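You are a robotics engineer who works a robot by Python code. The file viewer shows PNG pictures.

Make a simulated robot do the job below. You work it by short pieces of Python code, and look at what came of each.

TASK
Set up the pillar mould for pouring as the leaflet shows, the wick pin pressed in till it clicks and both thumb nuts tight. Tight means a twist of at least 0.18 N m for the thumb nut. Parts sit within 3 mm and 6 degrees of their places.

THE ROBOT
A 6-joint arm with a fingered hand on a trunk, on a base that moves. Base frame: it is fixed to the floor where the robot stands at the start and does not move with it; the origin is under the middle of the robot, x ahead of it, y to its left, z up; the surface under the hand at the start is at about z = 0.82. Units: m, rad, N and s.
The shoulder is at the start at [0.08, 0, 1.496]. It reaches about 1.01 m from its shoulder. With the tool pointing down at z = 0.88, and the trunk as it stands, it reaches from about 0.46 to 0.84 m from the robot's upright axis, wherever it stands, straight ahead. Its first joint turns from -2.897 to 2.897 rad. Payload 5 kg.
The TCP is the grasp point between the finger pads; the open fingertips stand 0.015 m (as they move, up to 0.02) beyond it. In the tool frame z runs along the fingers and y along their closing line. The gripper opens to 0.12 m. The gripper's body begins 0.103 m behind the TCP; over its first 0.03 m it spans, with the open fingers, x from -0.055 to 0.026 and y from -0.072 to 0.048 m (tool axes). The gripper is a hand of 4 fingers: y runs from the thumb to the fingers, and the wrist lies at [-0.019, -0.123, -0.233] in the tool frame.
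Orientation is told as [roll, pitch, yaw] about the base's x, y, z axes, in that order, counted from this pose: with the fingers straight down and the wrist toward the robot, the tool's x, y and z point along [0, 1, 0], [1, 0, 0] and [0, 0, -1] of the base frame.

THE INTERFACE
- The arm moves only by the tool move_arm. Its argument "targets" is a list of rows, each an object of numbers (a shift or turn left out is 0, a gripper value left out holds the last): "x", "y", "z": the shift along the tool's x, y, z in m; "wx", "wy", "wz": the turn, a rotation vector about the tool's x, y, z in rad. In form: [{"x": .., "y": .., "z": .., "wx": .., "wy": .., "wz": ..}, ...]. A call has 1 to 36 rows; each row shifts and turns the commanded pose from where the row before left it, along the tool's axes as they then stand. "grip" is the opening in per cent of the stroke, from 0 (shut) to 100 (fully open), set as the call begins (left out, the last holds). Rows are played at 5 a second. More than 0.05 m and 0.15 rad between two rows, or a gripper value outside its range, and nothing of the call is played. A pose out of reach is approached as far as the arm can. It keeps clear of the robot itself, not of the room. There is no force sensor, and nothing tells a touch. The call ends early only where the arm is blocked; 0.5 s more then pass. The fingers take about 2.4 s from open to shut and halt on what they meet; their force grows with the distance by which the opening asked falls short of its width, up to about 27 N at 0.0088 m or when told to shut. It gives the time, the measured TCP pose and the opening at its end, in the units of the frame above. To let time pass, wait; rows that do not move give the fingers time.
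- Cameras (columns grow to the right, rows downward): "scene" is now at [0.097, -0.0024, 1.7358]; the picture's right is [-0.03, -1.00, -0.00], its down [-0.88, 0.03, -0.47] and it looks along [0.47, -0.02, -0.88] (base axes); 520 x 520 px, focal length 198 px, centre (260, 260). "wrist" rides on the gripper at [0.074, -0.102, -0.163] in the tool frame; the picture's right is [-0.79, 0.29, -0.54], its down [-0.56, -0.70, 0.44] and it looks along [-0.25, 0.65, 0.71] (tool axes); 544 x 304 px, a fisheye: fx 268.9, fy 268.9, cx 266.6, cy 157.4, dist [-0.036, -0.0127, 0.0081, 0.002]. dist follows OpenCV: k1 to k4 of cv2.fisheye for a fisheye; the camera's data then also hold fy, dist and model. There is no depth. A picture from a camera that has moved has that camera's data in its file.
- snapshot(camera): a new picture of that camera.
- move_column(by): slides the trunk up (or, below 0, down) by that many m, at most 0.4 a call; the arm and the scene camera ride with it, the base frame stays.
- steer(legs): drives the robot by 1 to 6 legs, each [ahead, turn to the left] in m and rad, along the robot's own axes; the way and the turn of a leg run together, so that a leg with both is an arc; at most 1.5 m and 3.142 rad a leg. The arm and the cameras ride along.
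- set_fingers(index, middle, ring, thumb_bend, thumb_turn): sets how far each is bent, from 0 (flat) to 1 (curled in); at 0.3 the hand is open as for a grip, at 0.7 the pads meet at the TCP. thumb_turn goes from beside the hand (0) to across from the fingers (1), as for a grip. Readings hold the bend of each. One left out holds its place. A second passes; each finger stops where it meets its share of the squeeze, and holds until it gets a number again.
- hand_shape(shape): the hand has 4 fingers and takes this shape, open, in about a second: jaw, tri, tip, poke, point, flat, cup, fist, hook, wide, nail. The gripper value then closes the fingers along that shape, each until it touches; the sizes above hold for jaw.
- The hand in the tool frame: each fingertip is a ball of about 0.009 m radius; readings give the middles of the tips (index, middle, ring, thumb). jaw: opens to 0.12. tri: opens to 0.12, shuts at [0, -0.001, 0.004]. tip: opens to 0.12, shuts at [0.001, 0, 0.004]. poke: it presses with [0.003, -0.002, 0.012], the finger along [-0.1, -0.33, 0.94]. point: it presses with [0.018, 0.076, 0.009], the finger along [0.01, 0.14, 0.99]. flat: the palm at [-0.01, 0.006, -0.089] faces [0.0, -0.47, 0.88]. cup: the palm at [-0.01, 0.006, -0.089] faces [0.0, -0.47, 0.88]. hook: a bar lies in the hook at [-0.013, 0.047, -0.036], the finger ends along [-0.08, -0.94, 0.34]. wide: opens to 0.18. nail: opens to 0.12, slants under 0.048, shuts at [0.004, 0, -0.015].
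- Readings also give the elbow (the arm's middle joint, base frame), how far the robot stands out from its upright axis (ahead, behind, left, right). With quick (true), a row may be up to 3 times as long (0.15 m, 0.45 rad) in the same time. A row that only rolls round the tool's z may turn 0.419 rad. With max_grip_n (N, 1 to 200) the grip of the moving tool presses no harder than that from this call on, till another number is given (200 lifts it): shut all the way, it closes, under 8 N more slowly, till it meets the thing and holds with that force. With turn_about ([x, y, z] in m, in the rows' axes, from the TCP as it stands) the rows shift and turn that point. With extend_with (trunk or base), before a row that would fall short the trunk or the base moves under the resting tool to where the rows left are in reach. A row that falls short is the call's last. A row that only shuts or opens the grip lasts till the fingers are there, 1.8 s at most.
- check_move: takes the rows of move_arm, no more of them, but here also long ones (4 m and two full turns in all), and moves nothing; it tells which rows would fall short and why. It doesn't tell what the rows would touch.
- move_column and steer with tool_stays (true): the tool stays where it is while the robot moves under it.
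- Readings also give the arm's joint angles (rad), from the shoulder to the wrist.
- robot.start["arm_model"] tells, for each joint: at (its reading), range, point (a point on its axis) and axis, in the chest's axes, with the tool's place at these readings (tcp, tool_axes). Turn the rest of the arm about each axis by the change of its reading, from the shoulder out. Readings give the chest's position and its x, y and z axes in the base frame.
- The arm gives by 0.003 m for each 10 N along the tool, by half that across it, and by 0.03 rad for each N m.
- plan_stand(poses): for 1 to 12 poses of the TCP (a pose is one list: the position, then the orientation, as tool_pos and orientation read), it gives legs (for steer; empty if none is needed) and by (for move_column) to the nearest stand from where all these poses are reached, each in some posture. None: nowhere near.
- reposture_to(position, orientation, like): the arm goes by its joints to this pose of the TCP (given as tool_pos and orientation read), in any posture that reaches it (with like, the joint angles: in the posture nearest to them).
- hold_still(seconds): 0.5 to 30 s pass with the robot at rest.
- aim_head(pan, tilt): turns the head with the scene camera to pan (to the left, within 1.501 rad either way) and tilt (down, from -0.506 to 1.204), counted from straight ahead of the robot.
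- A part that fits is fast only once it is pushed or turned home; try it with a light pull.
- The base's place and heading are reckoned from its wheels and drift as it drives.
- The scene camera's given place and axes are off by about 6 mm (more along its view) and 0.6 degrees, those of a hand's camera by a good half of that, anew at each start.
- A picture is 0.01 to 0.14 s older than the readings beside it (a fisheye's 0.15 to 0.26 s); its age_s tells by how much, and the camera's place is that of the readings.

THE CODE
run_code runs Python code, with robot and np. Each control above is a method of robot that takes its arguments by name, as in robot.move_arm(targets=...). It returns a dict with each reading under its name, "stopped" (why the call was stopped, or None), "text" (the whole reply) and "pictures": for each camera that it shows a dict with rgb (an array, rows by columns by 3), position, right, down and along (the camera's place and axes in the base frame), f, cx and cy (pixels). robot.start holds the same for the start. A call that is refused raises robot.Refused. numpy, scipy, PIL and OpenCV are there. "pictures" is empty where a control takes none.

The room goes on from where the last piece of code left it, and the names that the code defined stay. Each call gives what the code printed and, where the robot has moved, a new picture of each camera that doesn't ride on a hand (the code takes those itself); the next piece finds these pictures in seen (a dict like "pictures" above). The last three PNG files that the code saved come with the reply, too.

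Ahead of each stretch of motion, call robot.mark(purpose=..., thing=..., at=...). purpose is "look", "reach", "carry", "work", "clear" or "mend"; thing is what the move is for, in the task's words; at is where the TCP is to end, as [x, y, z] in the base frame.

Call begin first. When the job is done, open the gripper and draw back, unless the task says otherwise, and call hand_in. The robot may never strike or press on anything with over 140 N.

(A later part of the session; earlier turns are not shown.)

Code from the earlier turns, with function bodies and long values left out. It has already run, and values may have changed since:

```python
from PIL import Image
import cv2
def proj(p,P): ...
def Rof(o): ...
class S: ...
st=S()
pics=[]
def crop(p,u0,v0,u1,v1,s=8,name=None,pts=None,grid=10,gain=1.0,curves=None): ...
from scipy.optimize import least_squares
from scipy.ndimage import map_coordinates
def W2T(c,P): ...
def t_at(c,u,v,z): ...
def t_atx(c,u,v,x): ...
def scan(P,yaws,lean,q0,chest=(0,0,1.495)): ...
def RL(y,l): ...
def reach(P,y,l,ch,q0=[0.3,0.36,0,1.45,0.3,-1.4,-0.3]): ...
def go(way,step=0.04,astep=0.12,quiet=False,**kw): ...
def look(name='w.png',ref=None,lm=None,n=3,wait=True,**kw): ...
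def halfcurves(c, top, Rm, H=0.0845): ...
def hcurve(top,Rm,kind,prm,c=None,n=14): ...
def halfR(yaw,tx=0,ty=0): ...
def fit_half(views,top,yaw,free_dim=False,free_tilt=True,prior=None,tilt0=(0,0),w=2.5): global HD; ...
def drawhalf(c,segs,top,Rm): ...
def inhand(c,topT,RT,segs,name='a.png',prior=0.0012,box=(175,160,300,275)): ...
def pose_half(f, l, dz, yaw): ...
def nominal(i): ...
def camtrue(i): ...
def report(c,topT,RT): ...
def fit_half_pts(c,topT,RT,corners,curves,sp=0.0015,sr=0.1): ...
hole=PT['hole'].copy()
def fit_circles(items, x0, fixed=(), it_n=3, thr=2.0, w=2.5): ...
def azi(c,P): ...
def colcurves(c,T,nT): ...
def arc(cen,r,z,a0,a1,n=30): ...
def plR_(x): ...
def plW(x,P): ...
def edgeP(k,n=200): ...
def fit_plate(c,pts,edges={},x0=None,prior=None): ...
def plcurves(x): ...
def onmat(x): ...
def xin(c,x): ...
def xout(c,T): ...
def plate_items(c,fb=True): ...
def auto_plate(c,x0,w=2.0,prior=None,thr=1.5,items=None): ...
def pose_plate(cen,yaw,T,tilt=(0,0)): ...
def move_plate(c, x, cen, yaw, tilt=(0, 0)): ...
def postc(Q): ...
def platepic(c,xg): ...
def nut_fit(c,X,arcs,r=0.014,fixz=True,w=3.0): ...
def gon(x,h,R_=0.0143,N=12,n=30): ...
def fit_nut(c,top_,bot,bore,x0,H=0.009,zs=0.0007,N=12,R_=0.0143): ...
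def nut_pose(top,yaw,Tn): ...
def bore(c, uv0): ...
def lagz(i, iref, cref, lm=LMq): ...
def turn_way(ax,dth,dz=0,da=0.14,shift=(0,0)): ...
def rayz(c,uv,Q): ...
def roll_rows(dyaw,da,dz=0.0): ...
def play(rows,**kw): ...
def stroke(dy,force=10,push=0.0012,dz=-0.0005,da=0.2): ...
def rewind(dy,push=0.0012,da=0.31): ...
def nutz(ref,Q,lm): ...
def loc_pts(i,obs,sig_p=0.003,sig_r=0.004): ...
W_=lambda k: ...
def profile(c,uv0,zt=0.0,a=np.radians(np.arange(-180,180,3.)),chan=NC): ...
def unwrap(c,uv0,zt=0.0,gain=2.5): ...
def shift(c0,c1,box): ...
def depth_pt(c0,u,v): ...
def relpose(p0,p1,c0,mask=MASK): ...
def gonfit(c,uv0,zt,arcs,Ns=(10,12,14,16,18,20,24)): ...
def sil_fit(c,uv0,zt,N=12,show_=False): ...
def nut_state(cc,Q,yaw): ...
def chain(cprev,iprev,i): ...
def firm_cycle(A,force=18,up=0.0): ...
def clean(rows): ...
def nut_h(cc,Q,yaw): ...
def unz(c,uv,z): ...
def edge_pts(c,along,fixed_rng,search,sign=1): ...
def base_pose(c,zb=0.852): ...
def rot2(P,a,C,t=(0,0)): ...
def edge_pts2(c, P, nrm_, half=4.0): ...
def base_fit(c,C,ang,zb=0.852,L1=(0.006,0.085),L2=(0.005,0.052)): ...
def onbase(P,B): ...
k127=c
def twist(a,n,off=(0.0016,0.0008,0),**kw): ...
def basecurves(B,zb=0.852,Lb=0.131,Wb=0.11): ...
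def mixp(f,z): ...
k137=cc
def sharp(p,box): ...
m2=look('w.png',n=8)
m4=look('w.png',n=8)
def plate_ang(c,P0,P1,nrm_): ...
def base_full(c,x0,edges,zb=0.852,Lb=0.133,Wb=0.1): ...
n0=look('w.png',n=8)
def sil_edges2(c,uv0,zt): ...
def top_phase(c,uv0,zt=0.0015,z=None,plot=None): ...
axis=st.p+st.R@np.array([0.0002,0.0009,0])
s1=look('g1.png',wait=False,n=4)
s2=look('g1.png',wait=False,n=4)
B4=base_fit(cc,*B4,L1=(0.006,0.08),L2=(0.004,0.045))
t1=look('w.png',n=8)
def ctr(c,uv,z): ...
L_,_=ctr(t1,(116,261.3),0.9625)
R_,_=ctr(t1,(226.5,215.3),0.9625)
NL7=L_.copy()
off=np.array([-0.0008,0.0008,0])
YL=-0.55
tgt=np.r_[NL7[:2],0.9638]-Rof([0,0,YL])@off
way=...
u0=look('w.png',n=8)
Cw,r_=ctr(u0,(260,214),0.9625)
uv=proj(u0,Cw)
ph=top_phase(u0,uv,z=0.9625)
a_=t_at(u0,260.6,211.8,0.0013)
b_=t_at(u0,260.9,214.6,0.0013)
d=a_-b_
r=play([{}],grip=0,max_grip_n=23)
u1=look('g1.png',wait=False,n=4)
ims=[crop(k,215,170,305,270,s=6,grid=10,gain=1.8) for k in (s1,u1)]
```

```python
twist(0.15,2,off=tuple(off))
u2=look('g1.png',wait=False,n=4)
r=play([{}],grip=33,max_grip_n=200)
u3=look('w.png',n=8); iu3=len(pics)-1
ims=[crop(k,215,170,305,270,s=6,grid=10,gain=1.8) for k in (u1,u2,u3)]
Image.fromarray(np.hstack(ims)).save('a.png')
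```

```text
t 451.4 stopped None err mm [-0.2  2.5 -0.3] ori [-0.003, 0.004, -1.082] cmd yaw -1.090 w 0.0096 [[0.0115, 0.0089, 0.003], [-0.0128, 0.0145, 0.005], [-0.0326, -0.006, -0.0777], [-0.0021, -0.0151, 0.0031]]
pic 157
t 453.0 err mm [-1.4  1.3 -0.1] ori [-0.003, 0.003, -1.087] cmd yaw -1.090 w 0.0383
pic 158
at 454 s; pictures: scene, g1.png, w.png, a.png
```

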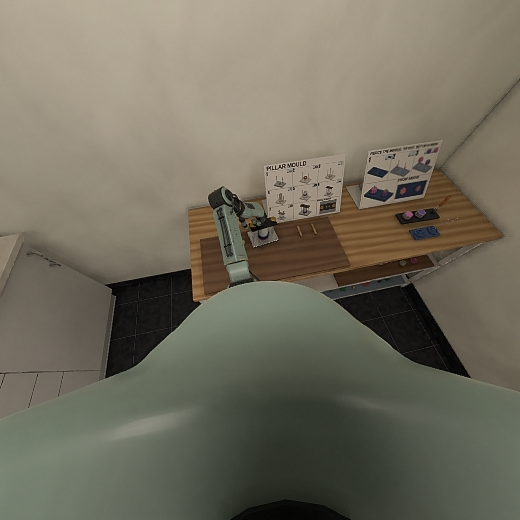

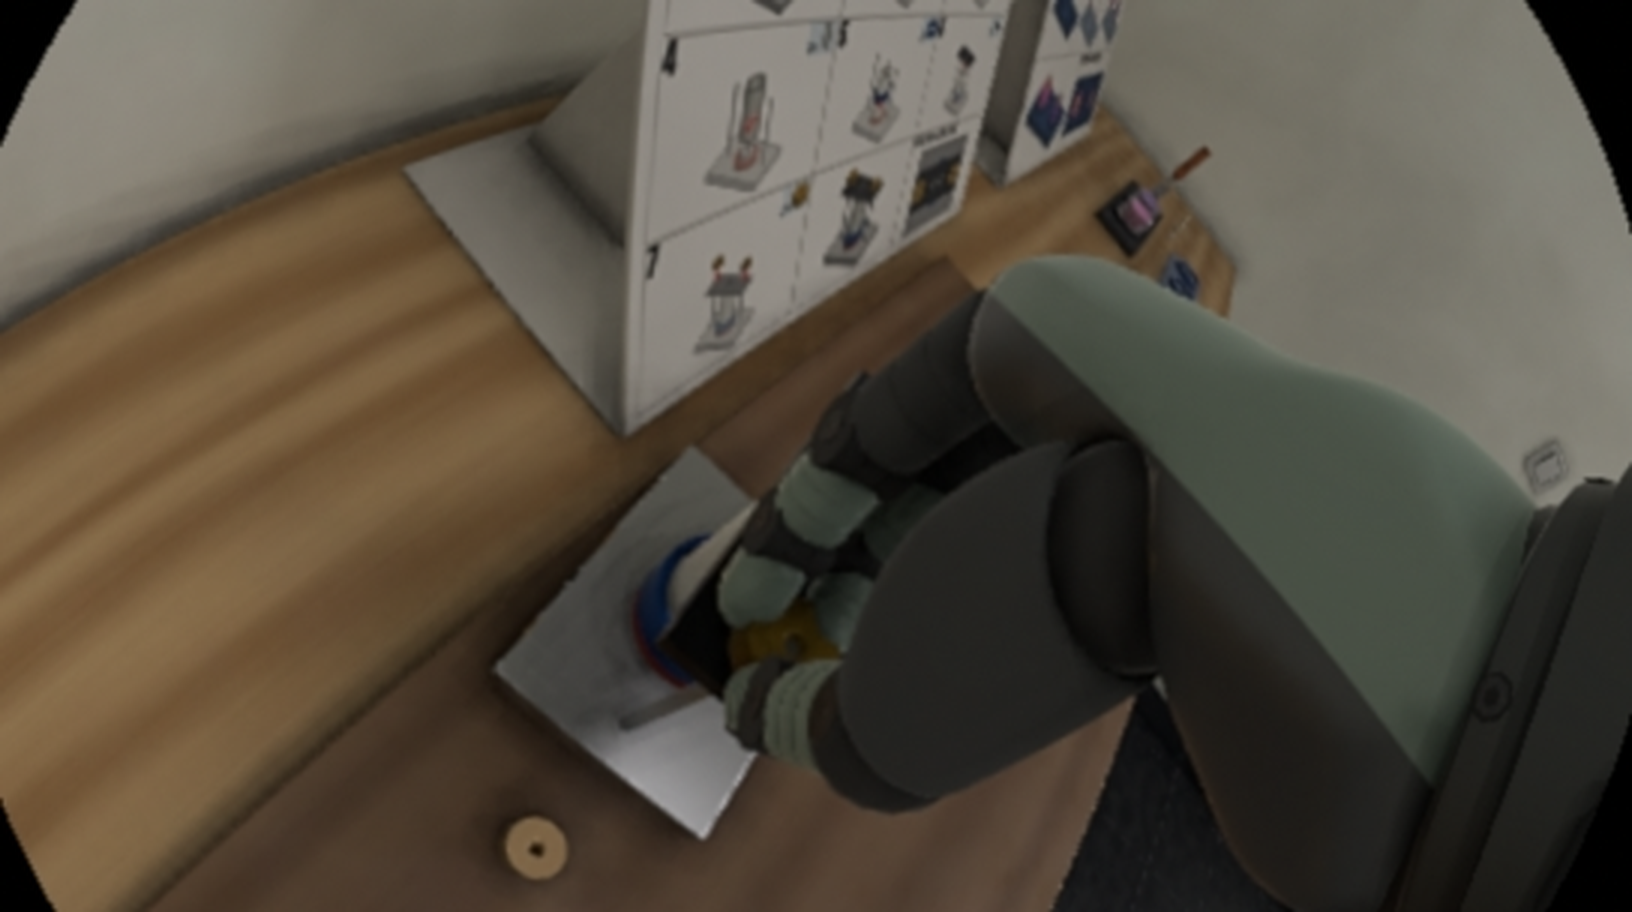

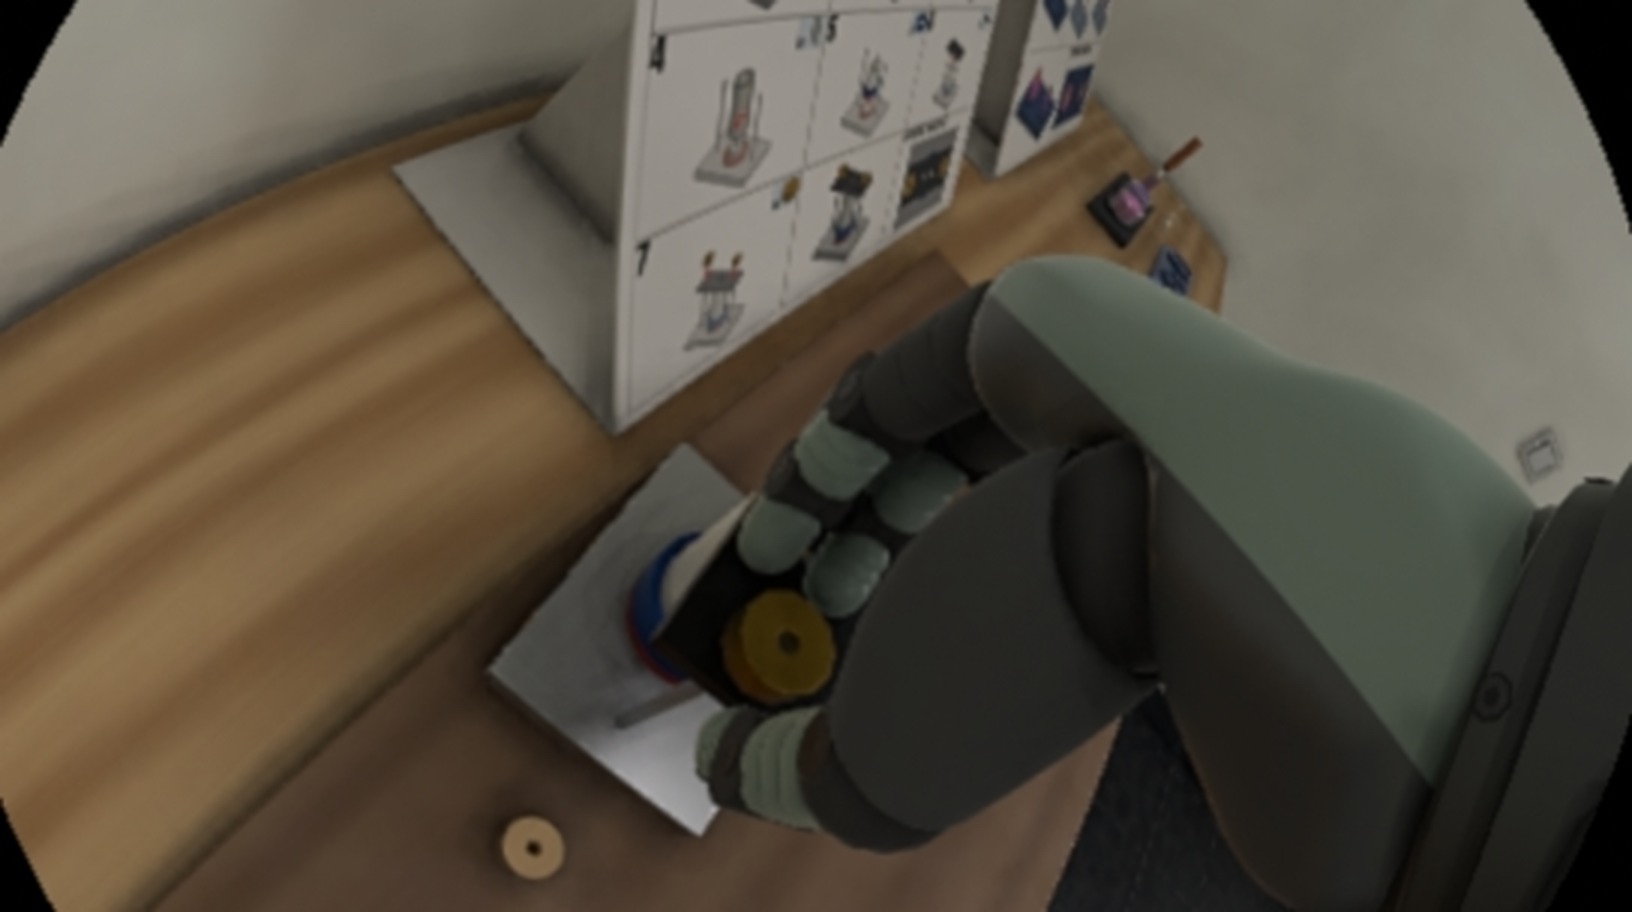

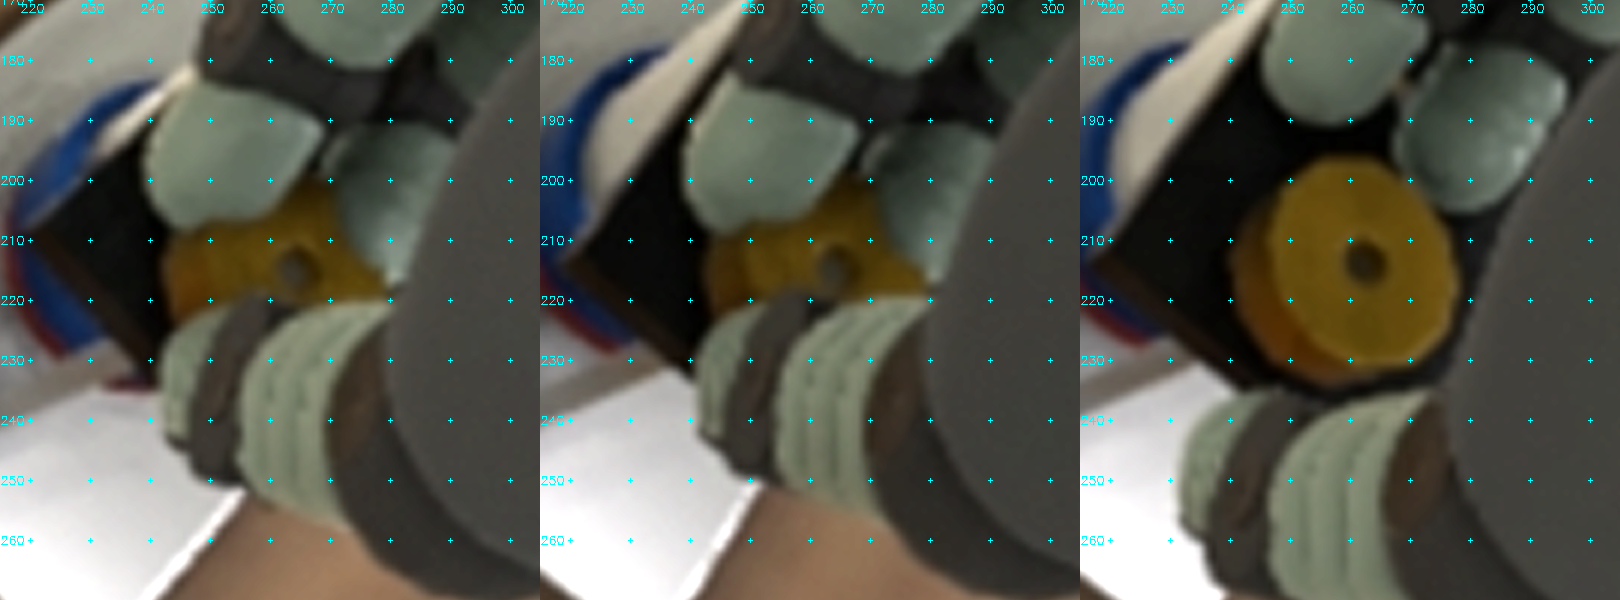

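```python
for nm,c_,uv,cu,L in (('u0',u0,(260.3,211.8),(176,202),0.06),('u3',u3,(262.2,214),(162.5,224.5),0.12)):
    C=unz(c_,cu,0.852); x=base_full(c_,[*C,18.0],[('back',0.005,L),('left',0.005,0.09)])
    ph=top_phase(c_,uv); print(nm,'rel %.1f'%((ph-x[2])%30)); sil_fit(c_,np.array(uv),0.001)
for nm,c_,uv in (('137',k137,(258.4,212.5)),('m2',m2,(258.3,213.5)),('m4',m4,(254.3,211.7))):
    print(nm,end=' '); sil_fit(c_,np.array(uv),0.001)
```

```text
back-left corner [ 0.664   0.0617 18.0674] rms 0.09
phase 27.3 amp 0.080 quarters [(np.float64(0.6), np.float64(0.1)), (np.float64(24.3), np.float64(0.1)), (np.float64(28.5), np.float64(0.1)), (np.float64(23.9), np.float64(0.09))]
u0 rel 9.2
N 12 n 135 phase 25.5 cost min 125 max 255 [163 207 239 254 253 234 191 151 128 132]
back-left corner [ 0.6646  0.0603 18.2096] rms 0.22
phase 15.2 amp 0.091 quarters [(np.float64(14.3), np.float64(0.08)), (np.float64(12.4), np.float64(0.11)), (np.float64(17.9), np.float64(0.11)), (np.float64(15.2), np.float64(0.1))]
u3 rel 27.0
N 12 n 112 phase 15.0 cost min 132 max 263 [262 259 240 202 155 132 155 197 232 254]
137 N 12 n 137 phase 12.0 cost min 126 max 208 [201 187 167 147 126 141 169 188 201 208]
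m2 N 12 n 149 phase 12.0 cost min 134 max 307 [289 251 195 150 134 160 215 268 301 307]
m4 N 12 n 126 phase 9.0 cost min 126 max 294 [229 187 146 126 147 199 249 289 288 264]
at 454 s; pictures: none, as the robot has not moved
```

```python
a_=t_at(u3,262.2,214.0,0.0013); off=t_at(u3,260.3,214.4,0.0013); off[2]=0; print(a_,off)
axisL=st.p+st.R@np.r_[a_[:2],0]; YL=-0.49
tgt=axisL-Rof([0,0,YL])@off; d=st.R.T@(tgt-st.p)
robot.mark(purpose='work',thing='thumb nut',at=[float(v) for v in np.round(tgt,4)])
r=play([dict(x=float(d[0]),y=float(d[1]),wz=-0.12)]+roll_rows(0.48,0.25),grip=33)
r=play([{}],grip=0,max_grip_n=23); print(r['fingertips'])
twist(0.39,3,off=tuple(off))
v1=look('g1.png',wait=False,n=4)
ims=[crop(k,215,170,305,270,s=6,grid=10,gain=1.8) for k in (s2,v1)]
Image.fromarray(np.hstack(ims)).save('a.png')
```

```text
[-0.00229332  0.00168926  0.0013    ] [-0.0009323   0.00049285  0.        ]
t 454.9 err mm [-0.2  0.7  0.2] ori [-0.005, 0.002, -0.487] cmd yaw -0.490 w 0.0403
t 456.6 err mm [-0.2  1.  -0.1] ori [0.001, 0.002, -0.488] cmd yaw -0.490 w 0.0175
[[0.0109, 0.0143, 0.0049], [-0.0113, 0.0152, 0.0044], [-0.0335, -0.0087, -0.0709], [0.0, -0.0214, 0.0027]]
t 457.7 stopped None err mm [-0.1  1.2 -0.3] ori [0.002, 0.001, -0.872] cmd yaw -0.880 w 0.0161 [[0.0118, 0.0129, 0.0036], [-0.0114, 0.0159, 0.0038], [-0.0324, -0.0041, -0.0781], [-0.006, -0.0214, 0.0034]]
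pic 159
at 458 s; pictures: scene, g1.png, a.png
```

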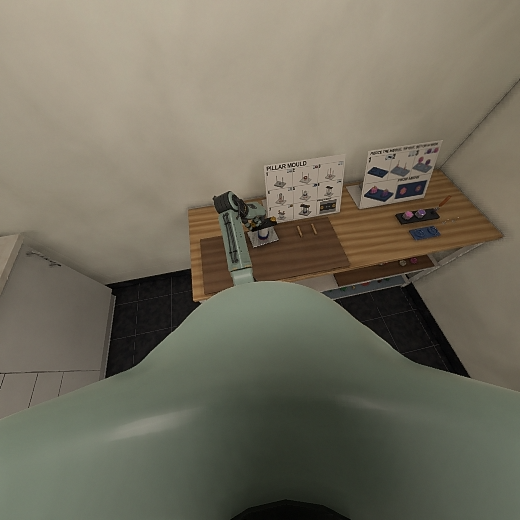

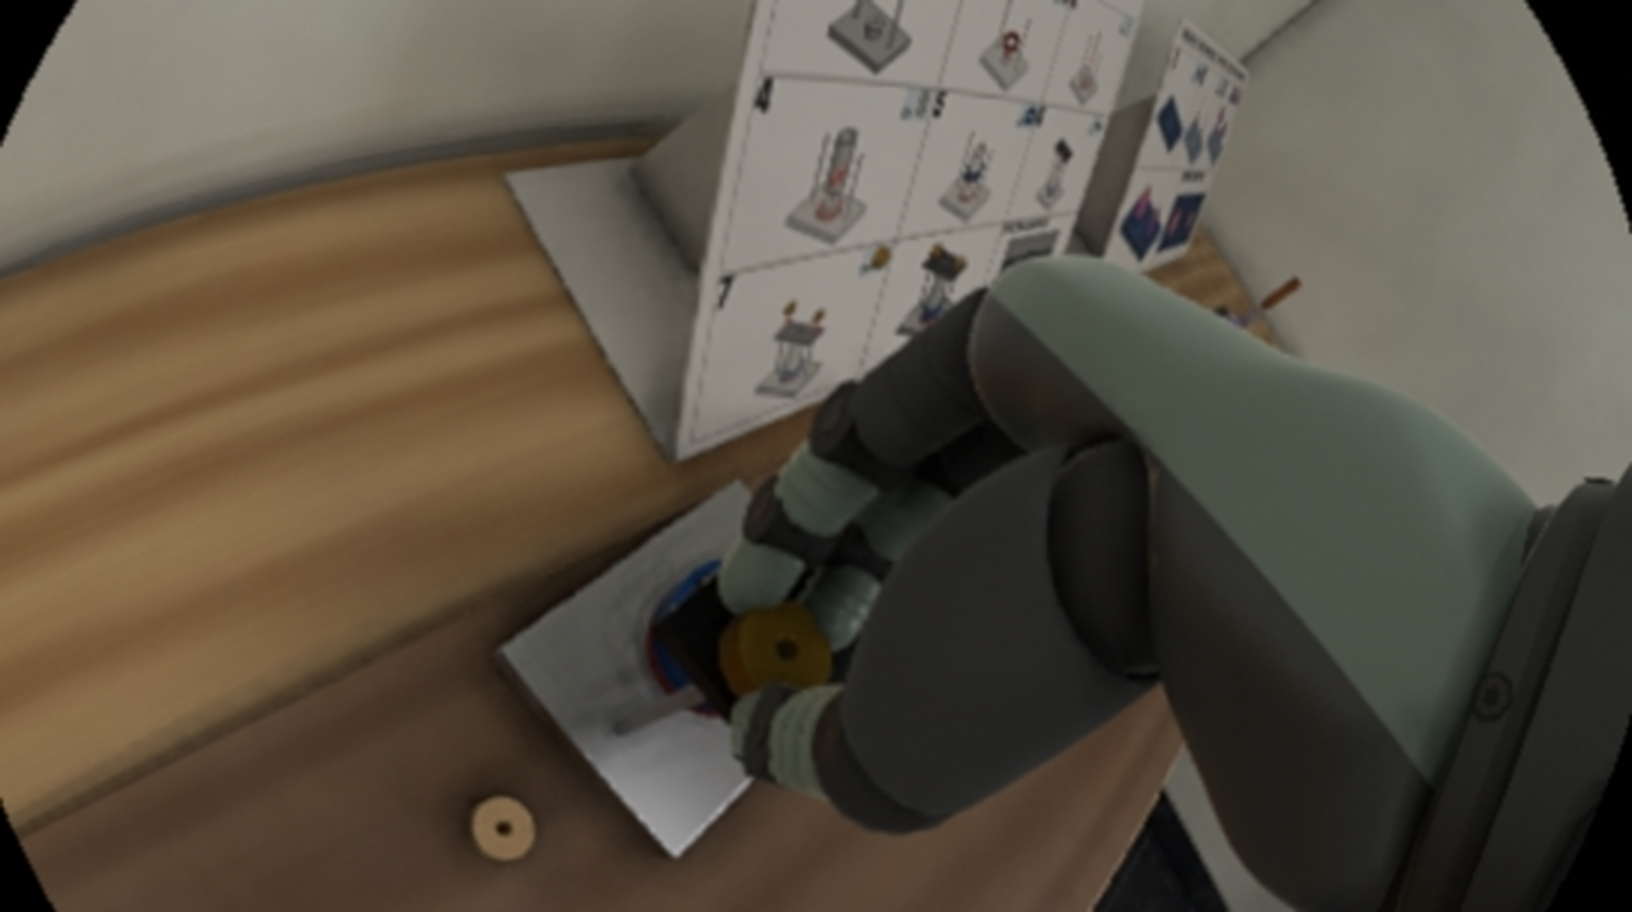

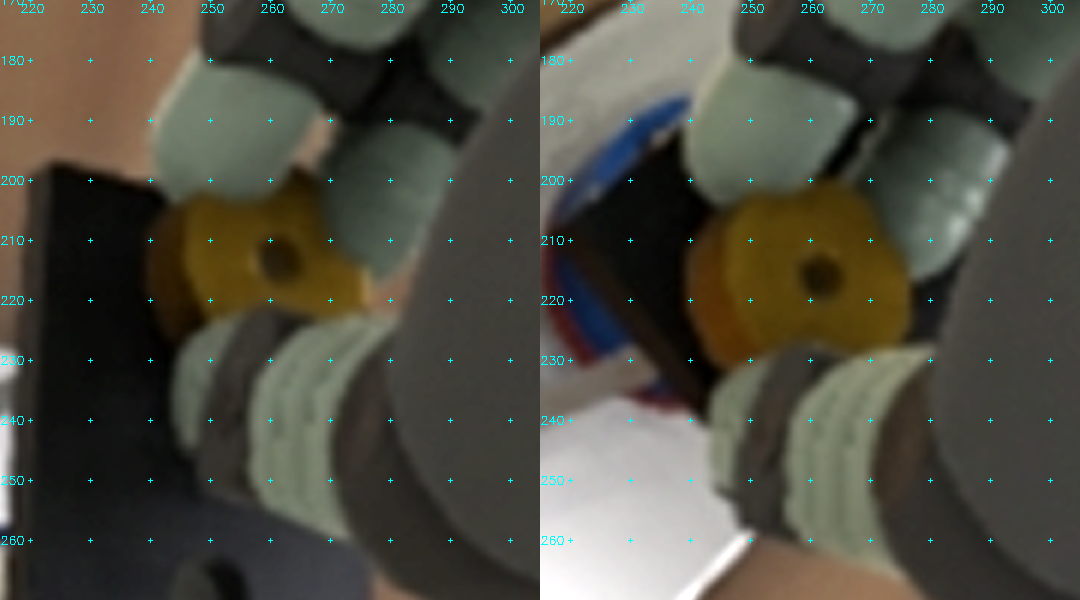

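```python
twist(0.21,2,off=tuple(off))
v2=look('g1.png',wait=False,n=4)
r=play([{}],grip=33,max_grip_n=200)
v3=look('w.png',n=8); iv3=len(pics)-1
ims=[crop(k,215,170,305,270,s=6,grid=10,gain=1.8) for k in (u3,v2,v3)]
Image.fromarray(np.hstack(ims)).save('a.png')
x=nut_fit(v3,np.r_[axisL[:2],0.9625],[(-3.09,2.41)]); uv=proj(v3,x[:3]); print(uv)
C=unz(v3,(162,225),0.852); xb=base_full(v3,[*C,18.0],[('back',0.005,0.12),('left',0.005,0.09)])
ph=top_phase(v3,uv); print('rel %.1f'%((ph-xb[2])%30)); sil_fit(v3,np.array(uv),0.001)
```

```text
t 458.5 stopped None err mm [ 1.5  1.7 -0. ] ori [0.005, 0.003, -1.082] cmd yaw -1.090 w 0.0157 [[0.0127, 0.0115, 0.0038], [-0.0125, 0.0169, 0.0055], [-0.0324, -0.0041, -0.0781], [-0.0013, -0.0206, 0.0035]]
pic 160
t 460.2 err mm [-0.5 -0.1 -0.7] ori [0.0, 0.003, -1.093] cmd yaw -1.090 w 0.0386
pic 161
[0.6217 0.0254 0.9625 0.0141] rms 0.27 52
[261.069568   214.21889561]
back-left corner [ 0.6635  0.0598 18.3796] rms 0.22
phase 15.9 amp 0.109 quarters [(np.float64(17.0), np.float64(0.06)), (np.float64(14.2), np.float64(0.16)), (np.float64(17.9), np.float64(0.13)), (np.float64(14.9), np.float64(0.1))]
rel 27.6
N 12 n 128 phase 16.5 cost min 94 max 231 [229 230 213 178 134 100 101 135 183 214]
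at 461 s; pictures: scene, g1.png, w.png, a.png
```

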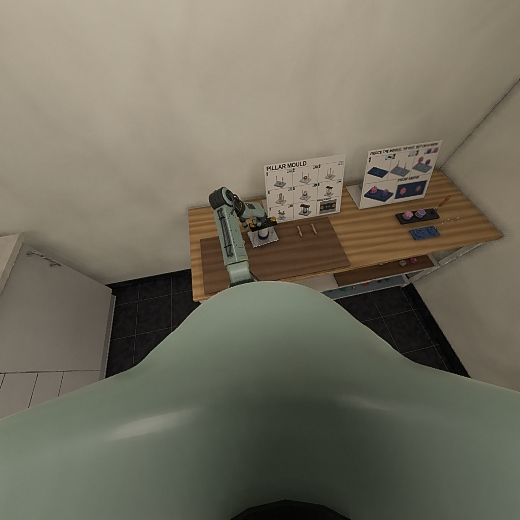

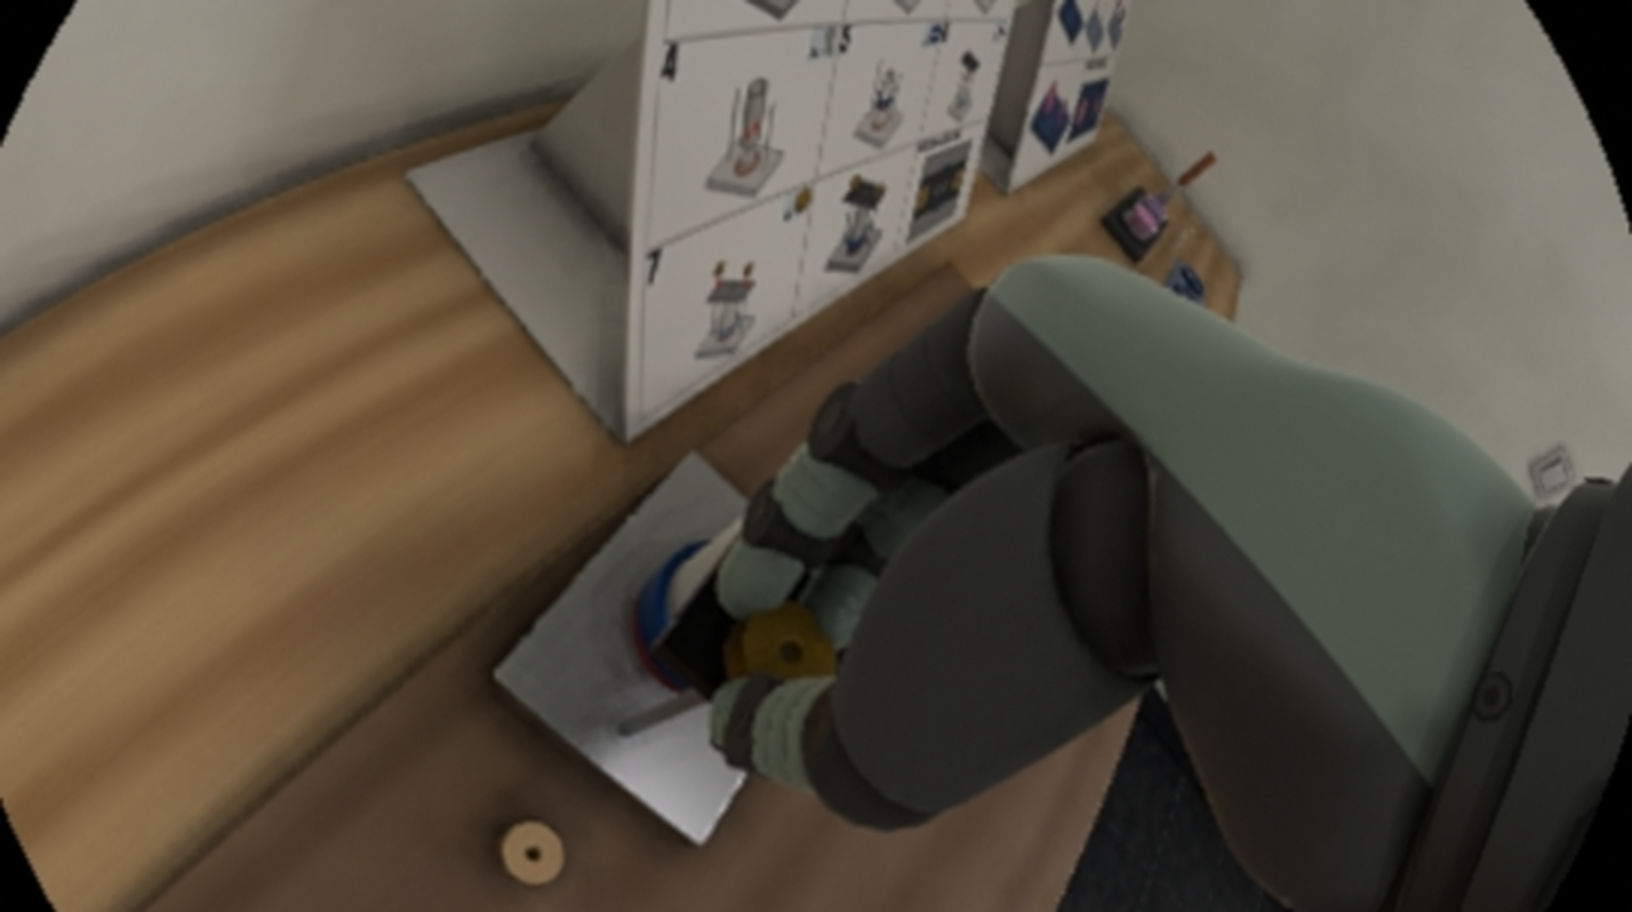

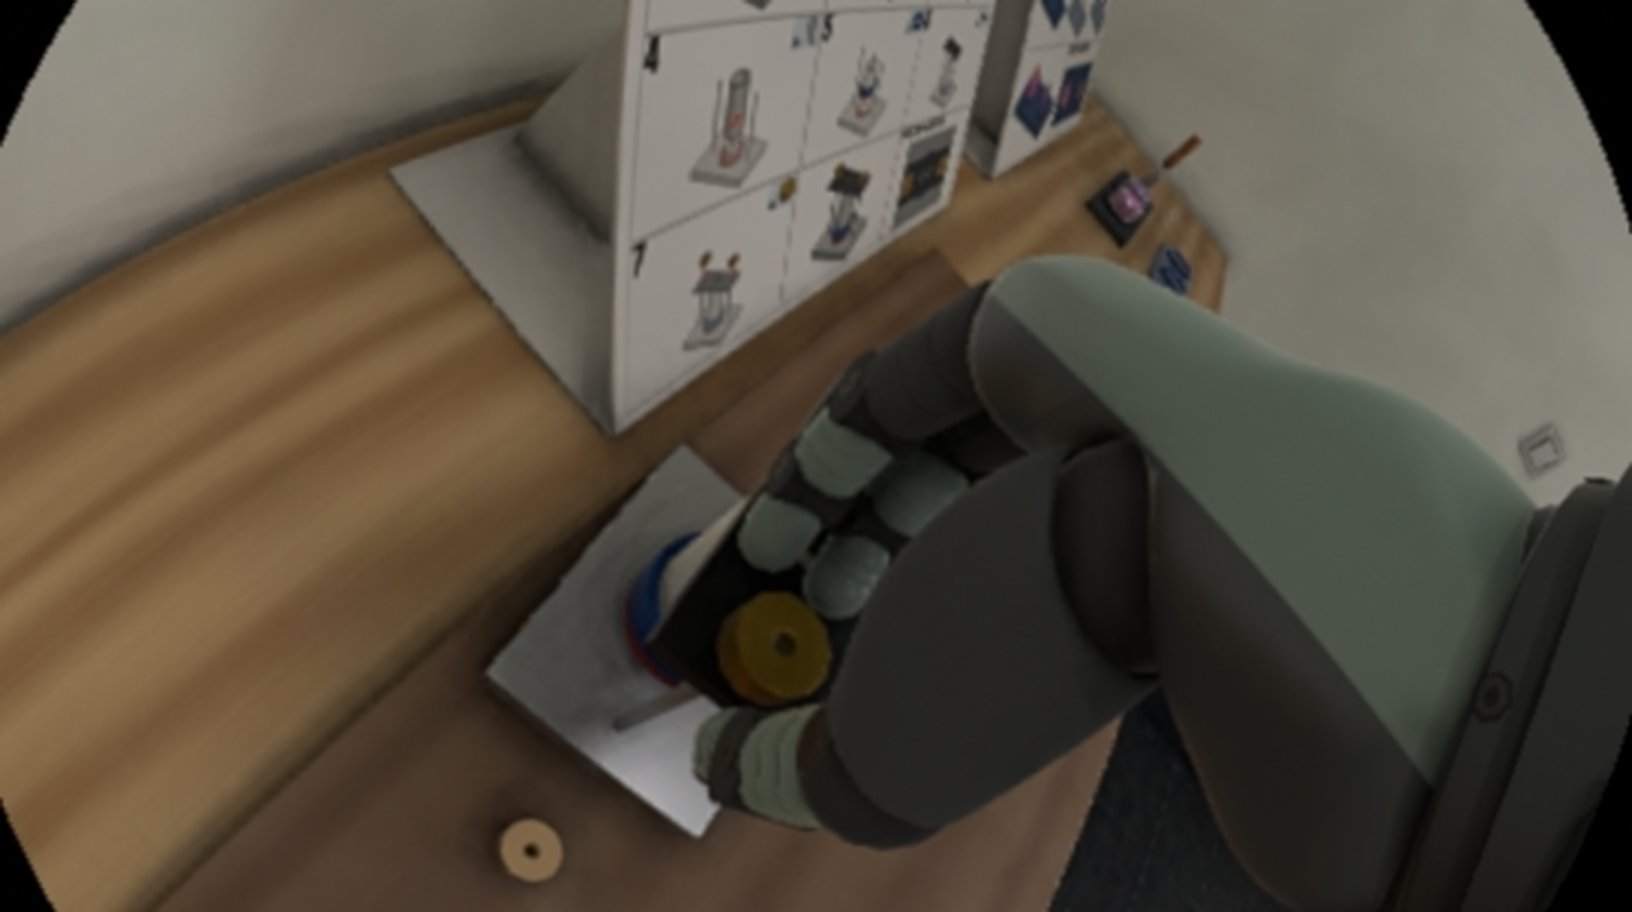

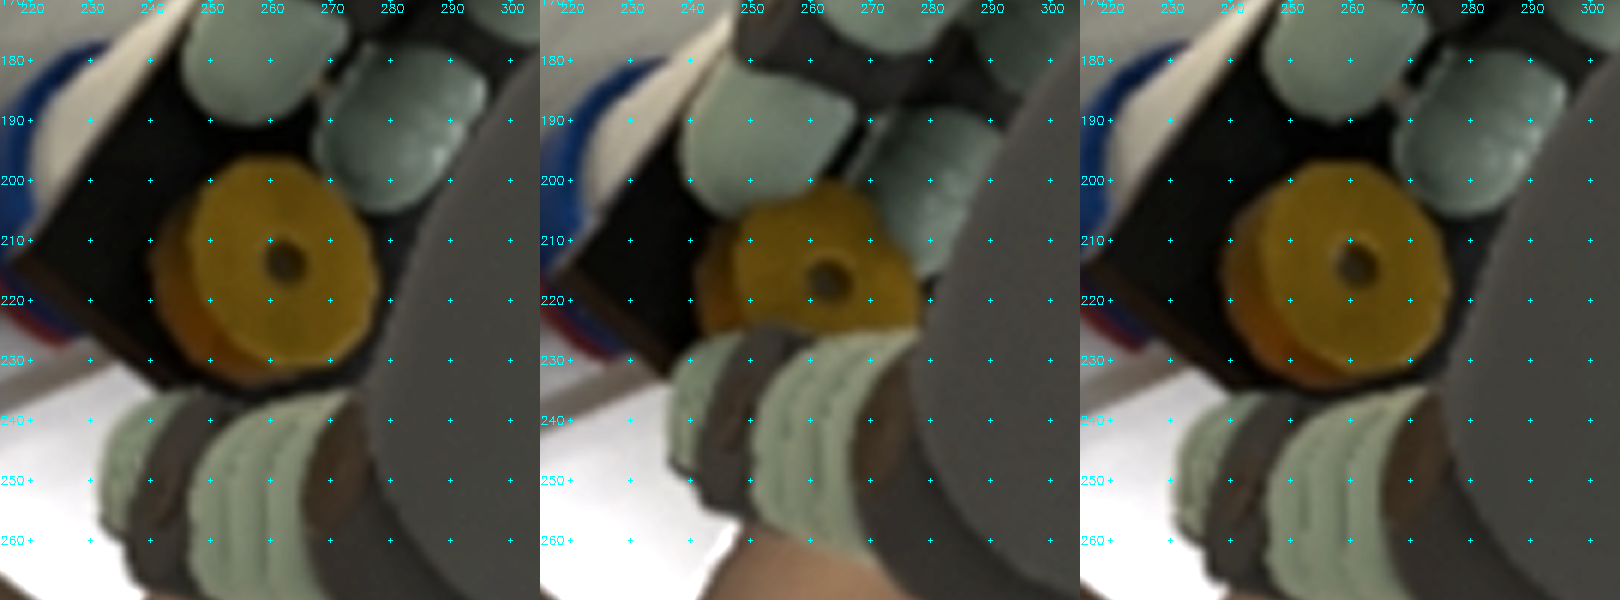

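```python
p0=st.p.copy(); fin=np.array([0.52,-0.11,1.02])
robot.mark(purpose='clear',thing='pillar mould',at=[float(v) for v in fin])
r=go([(p0+[0,0,0.022],Rof([0,0,-0.9]),0.011),(p0+[-0.008,-0.004,0.042],Rof([0,0,-0.76]))],step=0.025,astep=0.147,grip=33)
r=go([(p0+[-0.05,-0.04,0.056],Rof([0,0,-0.5])),(fin,Rof([0,0,-0.1]))],step=0.03,astep=0.14,grip=100)
f1=look('w.png',n=10)
cm=onbase(hole,B4); q=proj(f1,np.r_[cm[:2],0.905]); print(q)
u,v=int(q[0]),int(q[1]); crop(f1,max(u-85,0),max(v-75,0),u+85,v+75,s=7,name='b.png',grid=0,gain=1.5)
```

```text
t 462.0 pos [0.6159, 0.0215, 1.0057] ori [-0.006, 0.0, -0.756] w 0.0389 stop None 
  q [-0.187, 0.391, 0.0, 1.726, -0.517, -1.689, 0.768] bend [0.57, 0.57, 0.95, 0.57, 1.0] chest [-0.0584, -0.0001, 1.4557]
  err mm [ 1.4 -1.5 -0.1] ang [-0.004  0.004  0.004]
t 463.6 pos [0.5199, -0.1104, 1.0204] ori [0.006, 0.001, -0.096] w 0.1115 stop None 
  q [0.312, 0.175, 0.0, 2.101, 0.133, -1.641, -0.161] bend [0.31, 0.3, 0.95, 0.34, 0.98] chest [-0.0589, 0.0007, 1.4564]
  err mm [-0.1 -0.4  0.4] ang [0.006 0.    0.004]
pic 162
[177.31446994 127.04625414]
at 465 s; pictures: scene, w.png, b.png
```

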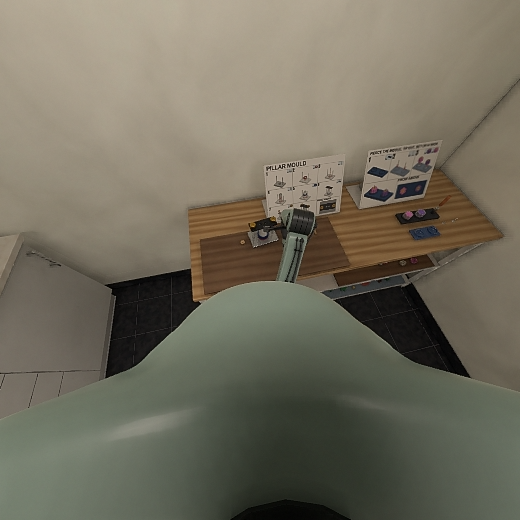

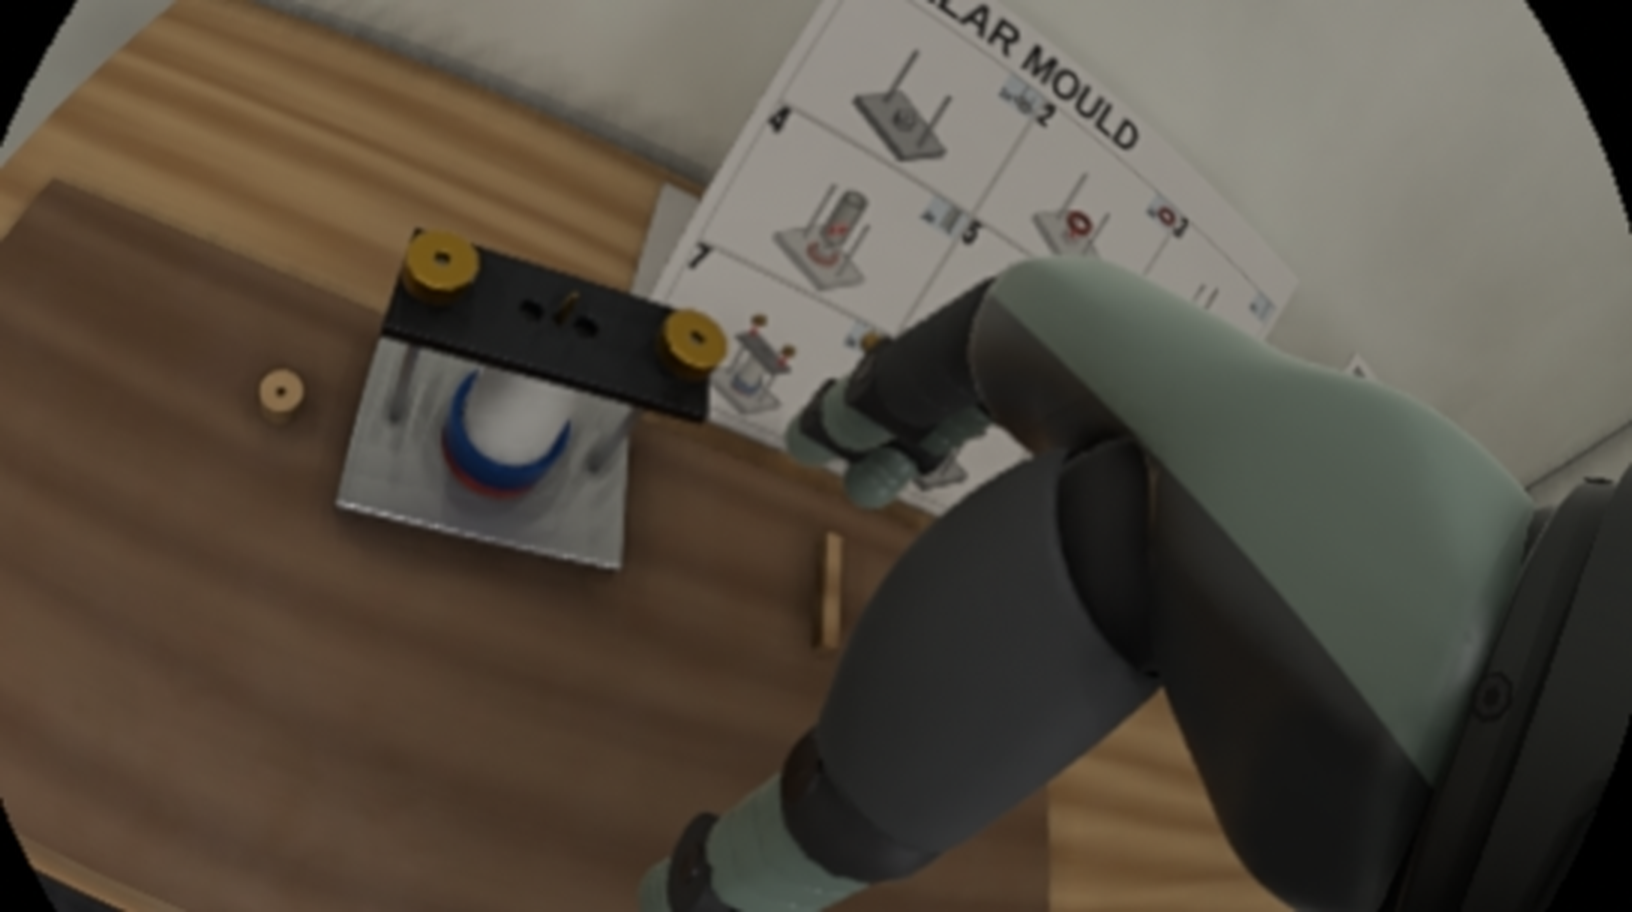

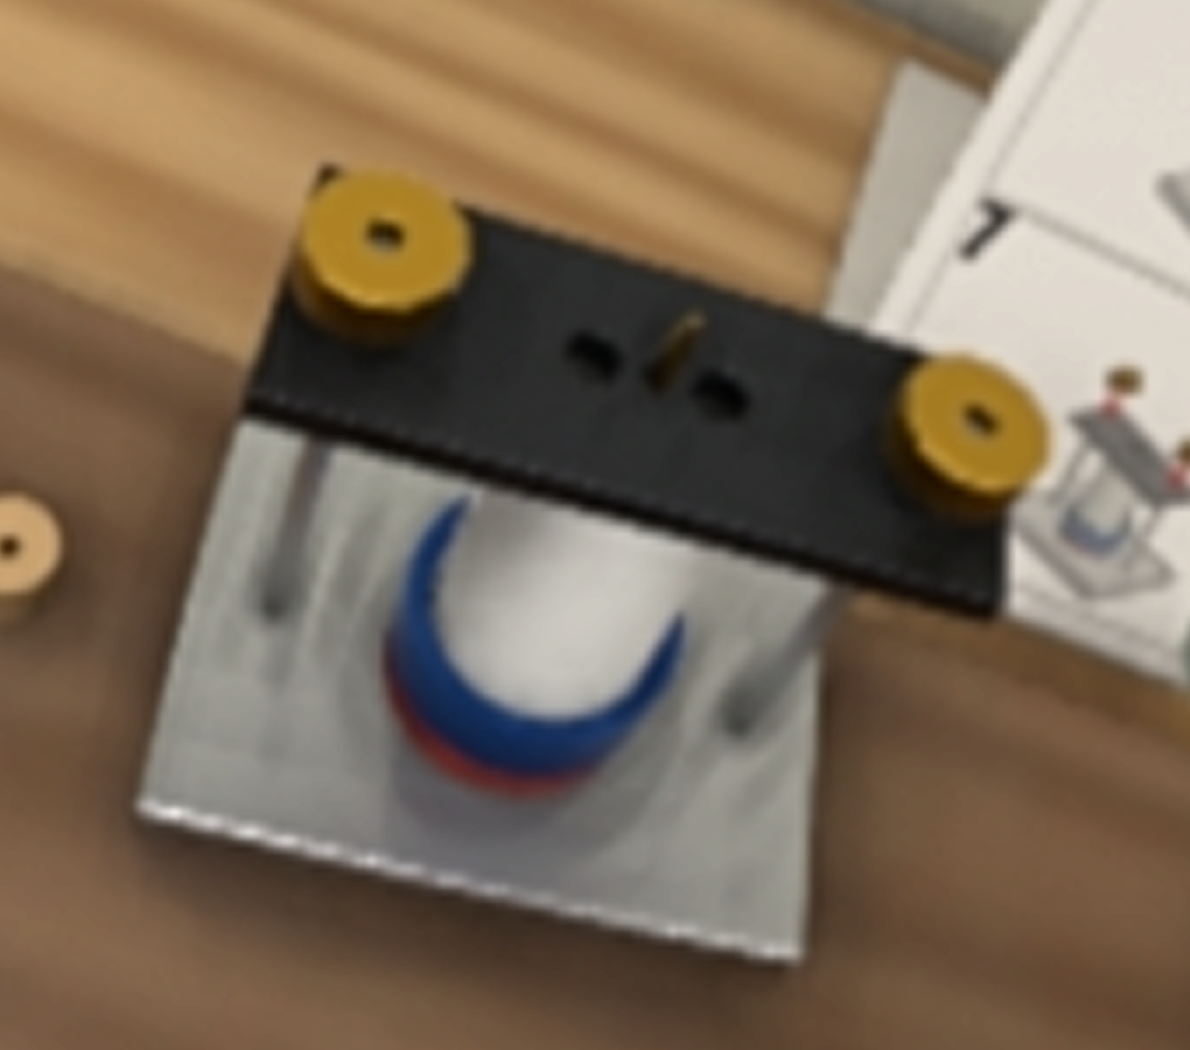

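```python
def px(x,y): return (92+x/7.0,52+y/7.0)
# base pose from its near corners and post feet, in this same picture
fL=unz(f1,px(272,606),0.852); fR=unz(f1,px(736,720),0.852); print('feet',fL,fR,np.linalg.norm(fL-fR))
for nm,uv,ft in (('L',px(385,235),fL),('R',px(980,420),fR)): print(nm,'nut top z, off',np.round(rayz(f1,np.array(uv),np.r_[ft,0.96]),4))
print('pin top',np.round(rayz(f1,np.array(px(694,318)),np.r_[(fL+fR)/2,0.96]),4))
v=fL-fR; xp=np.array([*((fL+fR)/2),0.9485,0,0,np.arctan2(-v[0],v[1])]); print(np.degrees(xp[5]))
crop(f1,92,52,262,202,s=7,name='b.png',grid=0,gain=1.6,curves=plcurves(xp))
s0=robot.start['pictures']['scene']['rgb']; s9=robot.snapshot(camera='scene')['pictures']['scene']['rgb']
im=np.vstack([cv2.resize(s[130:320,175:515],None,fx=4,fy=4,interpolation=cv2.INTER_CUBIC) for s in (s0,s9)]); Image.fromarray(im).save('a.png')
```

```text
feet [0.61843124 0.02718191] [ 0.65162705 -0.06941427] 0.10214099692628995
L nut top z, off [9.653e-01 3.000e-04]
R nut top z, off [9.648e-01 7.000e-04]
pin top [9.671e-01 2.000e-04]
18.965565617913914
at 467 s; pictures: b.png, a.png
```

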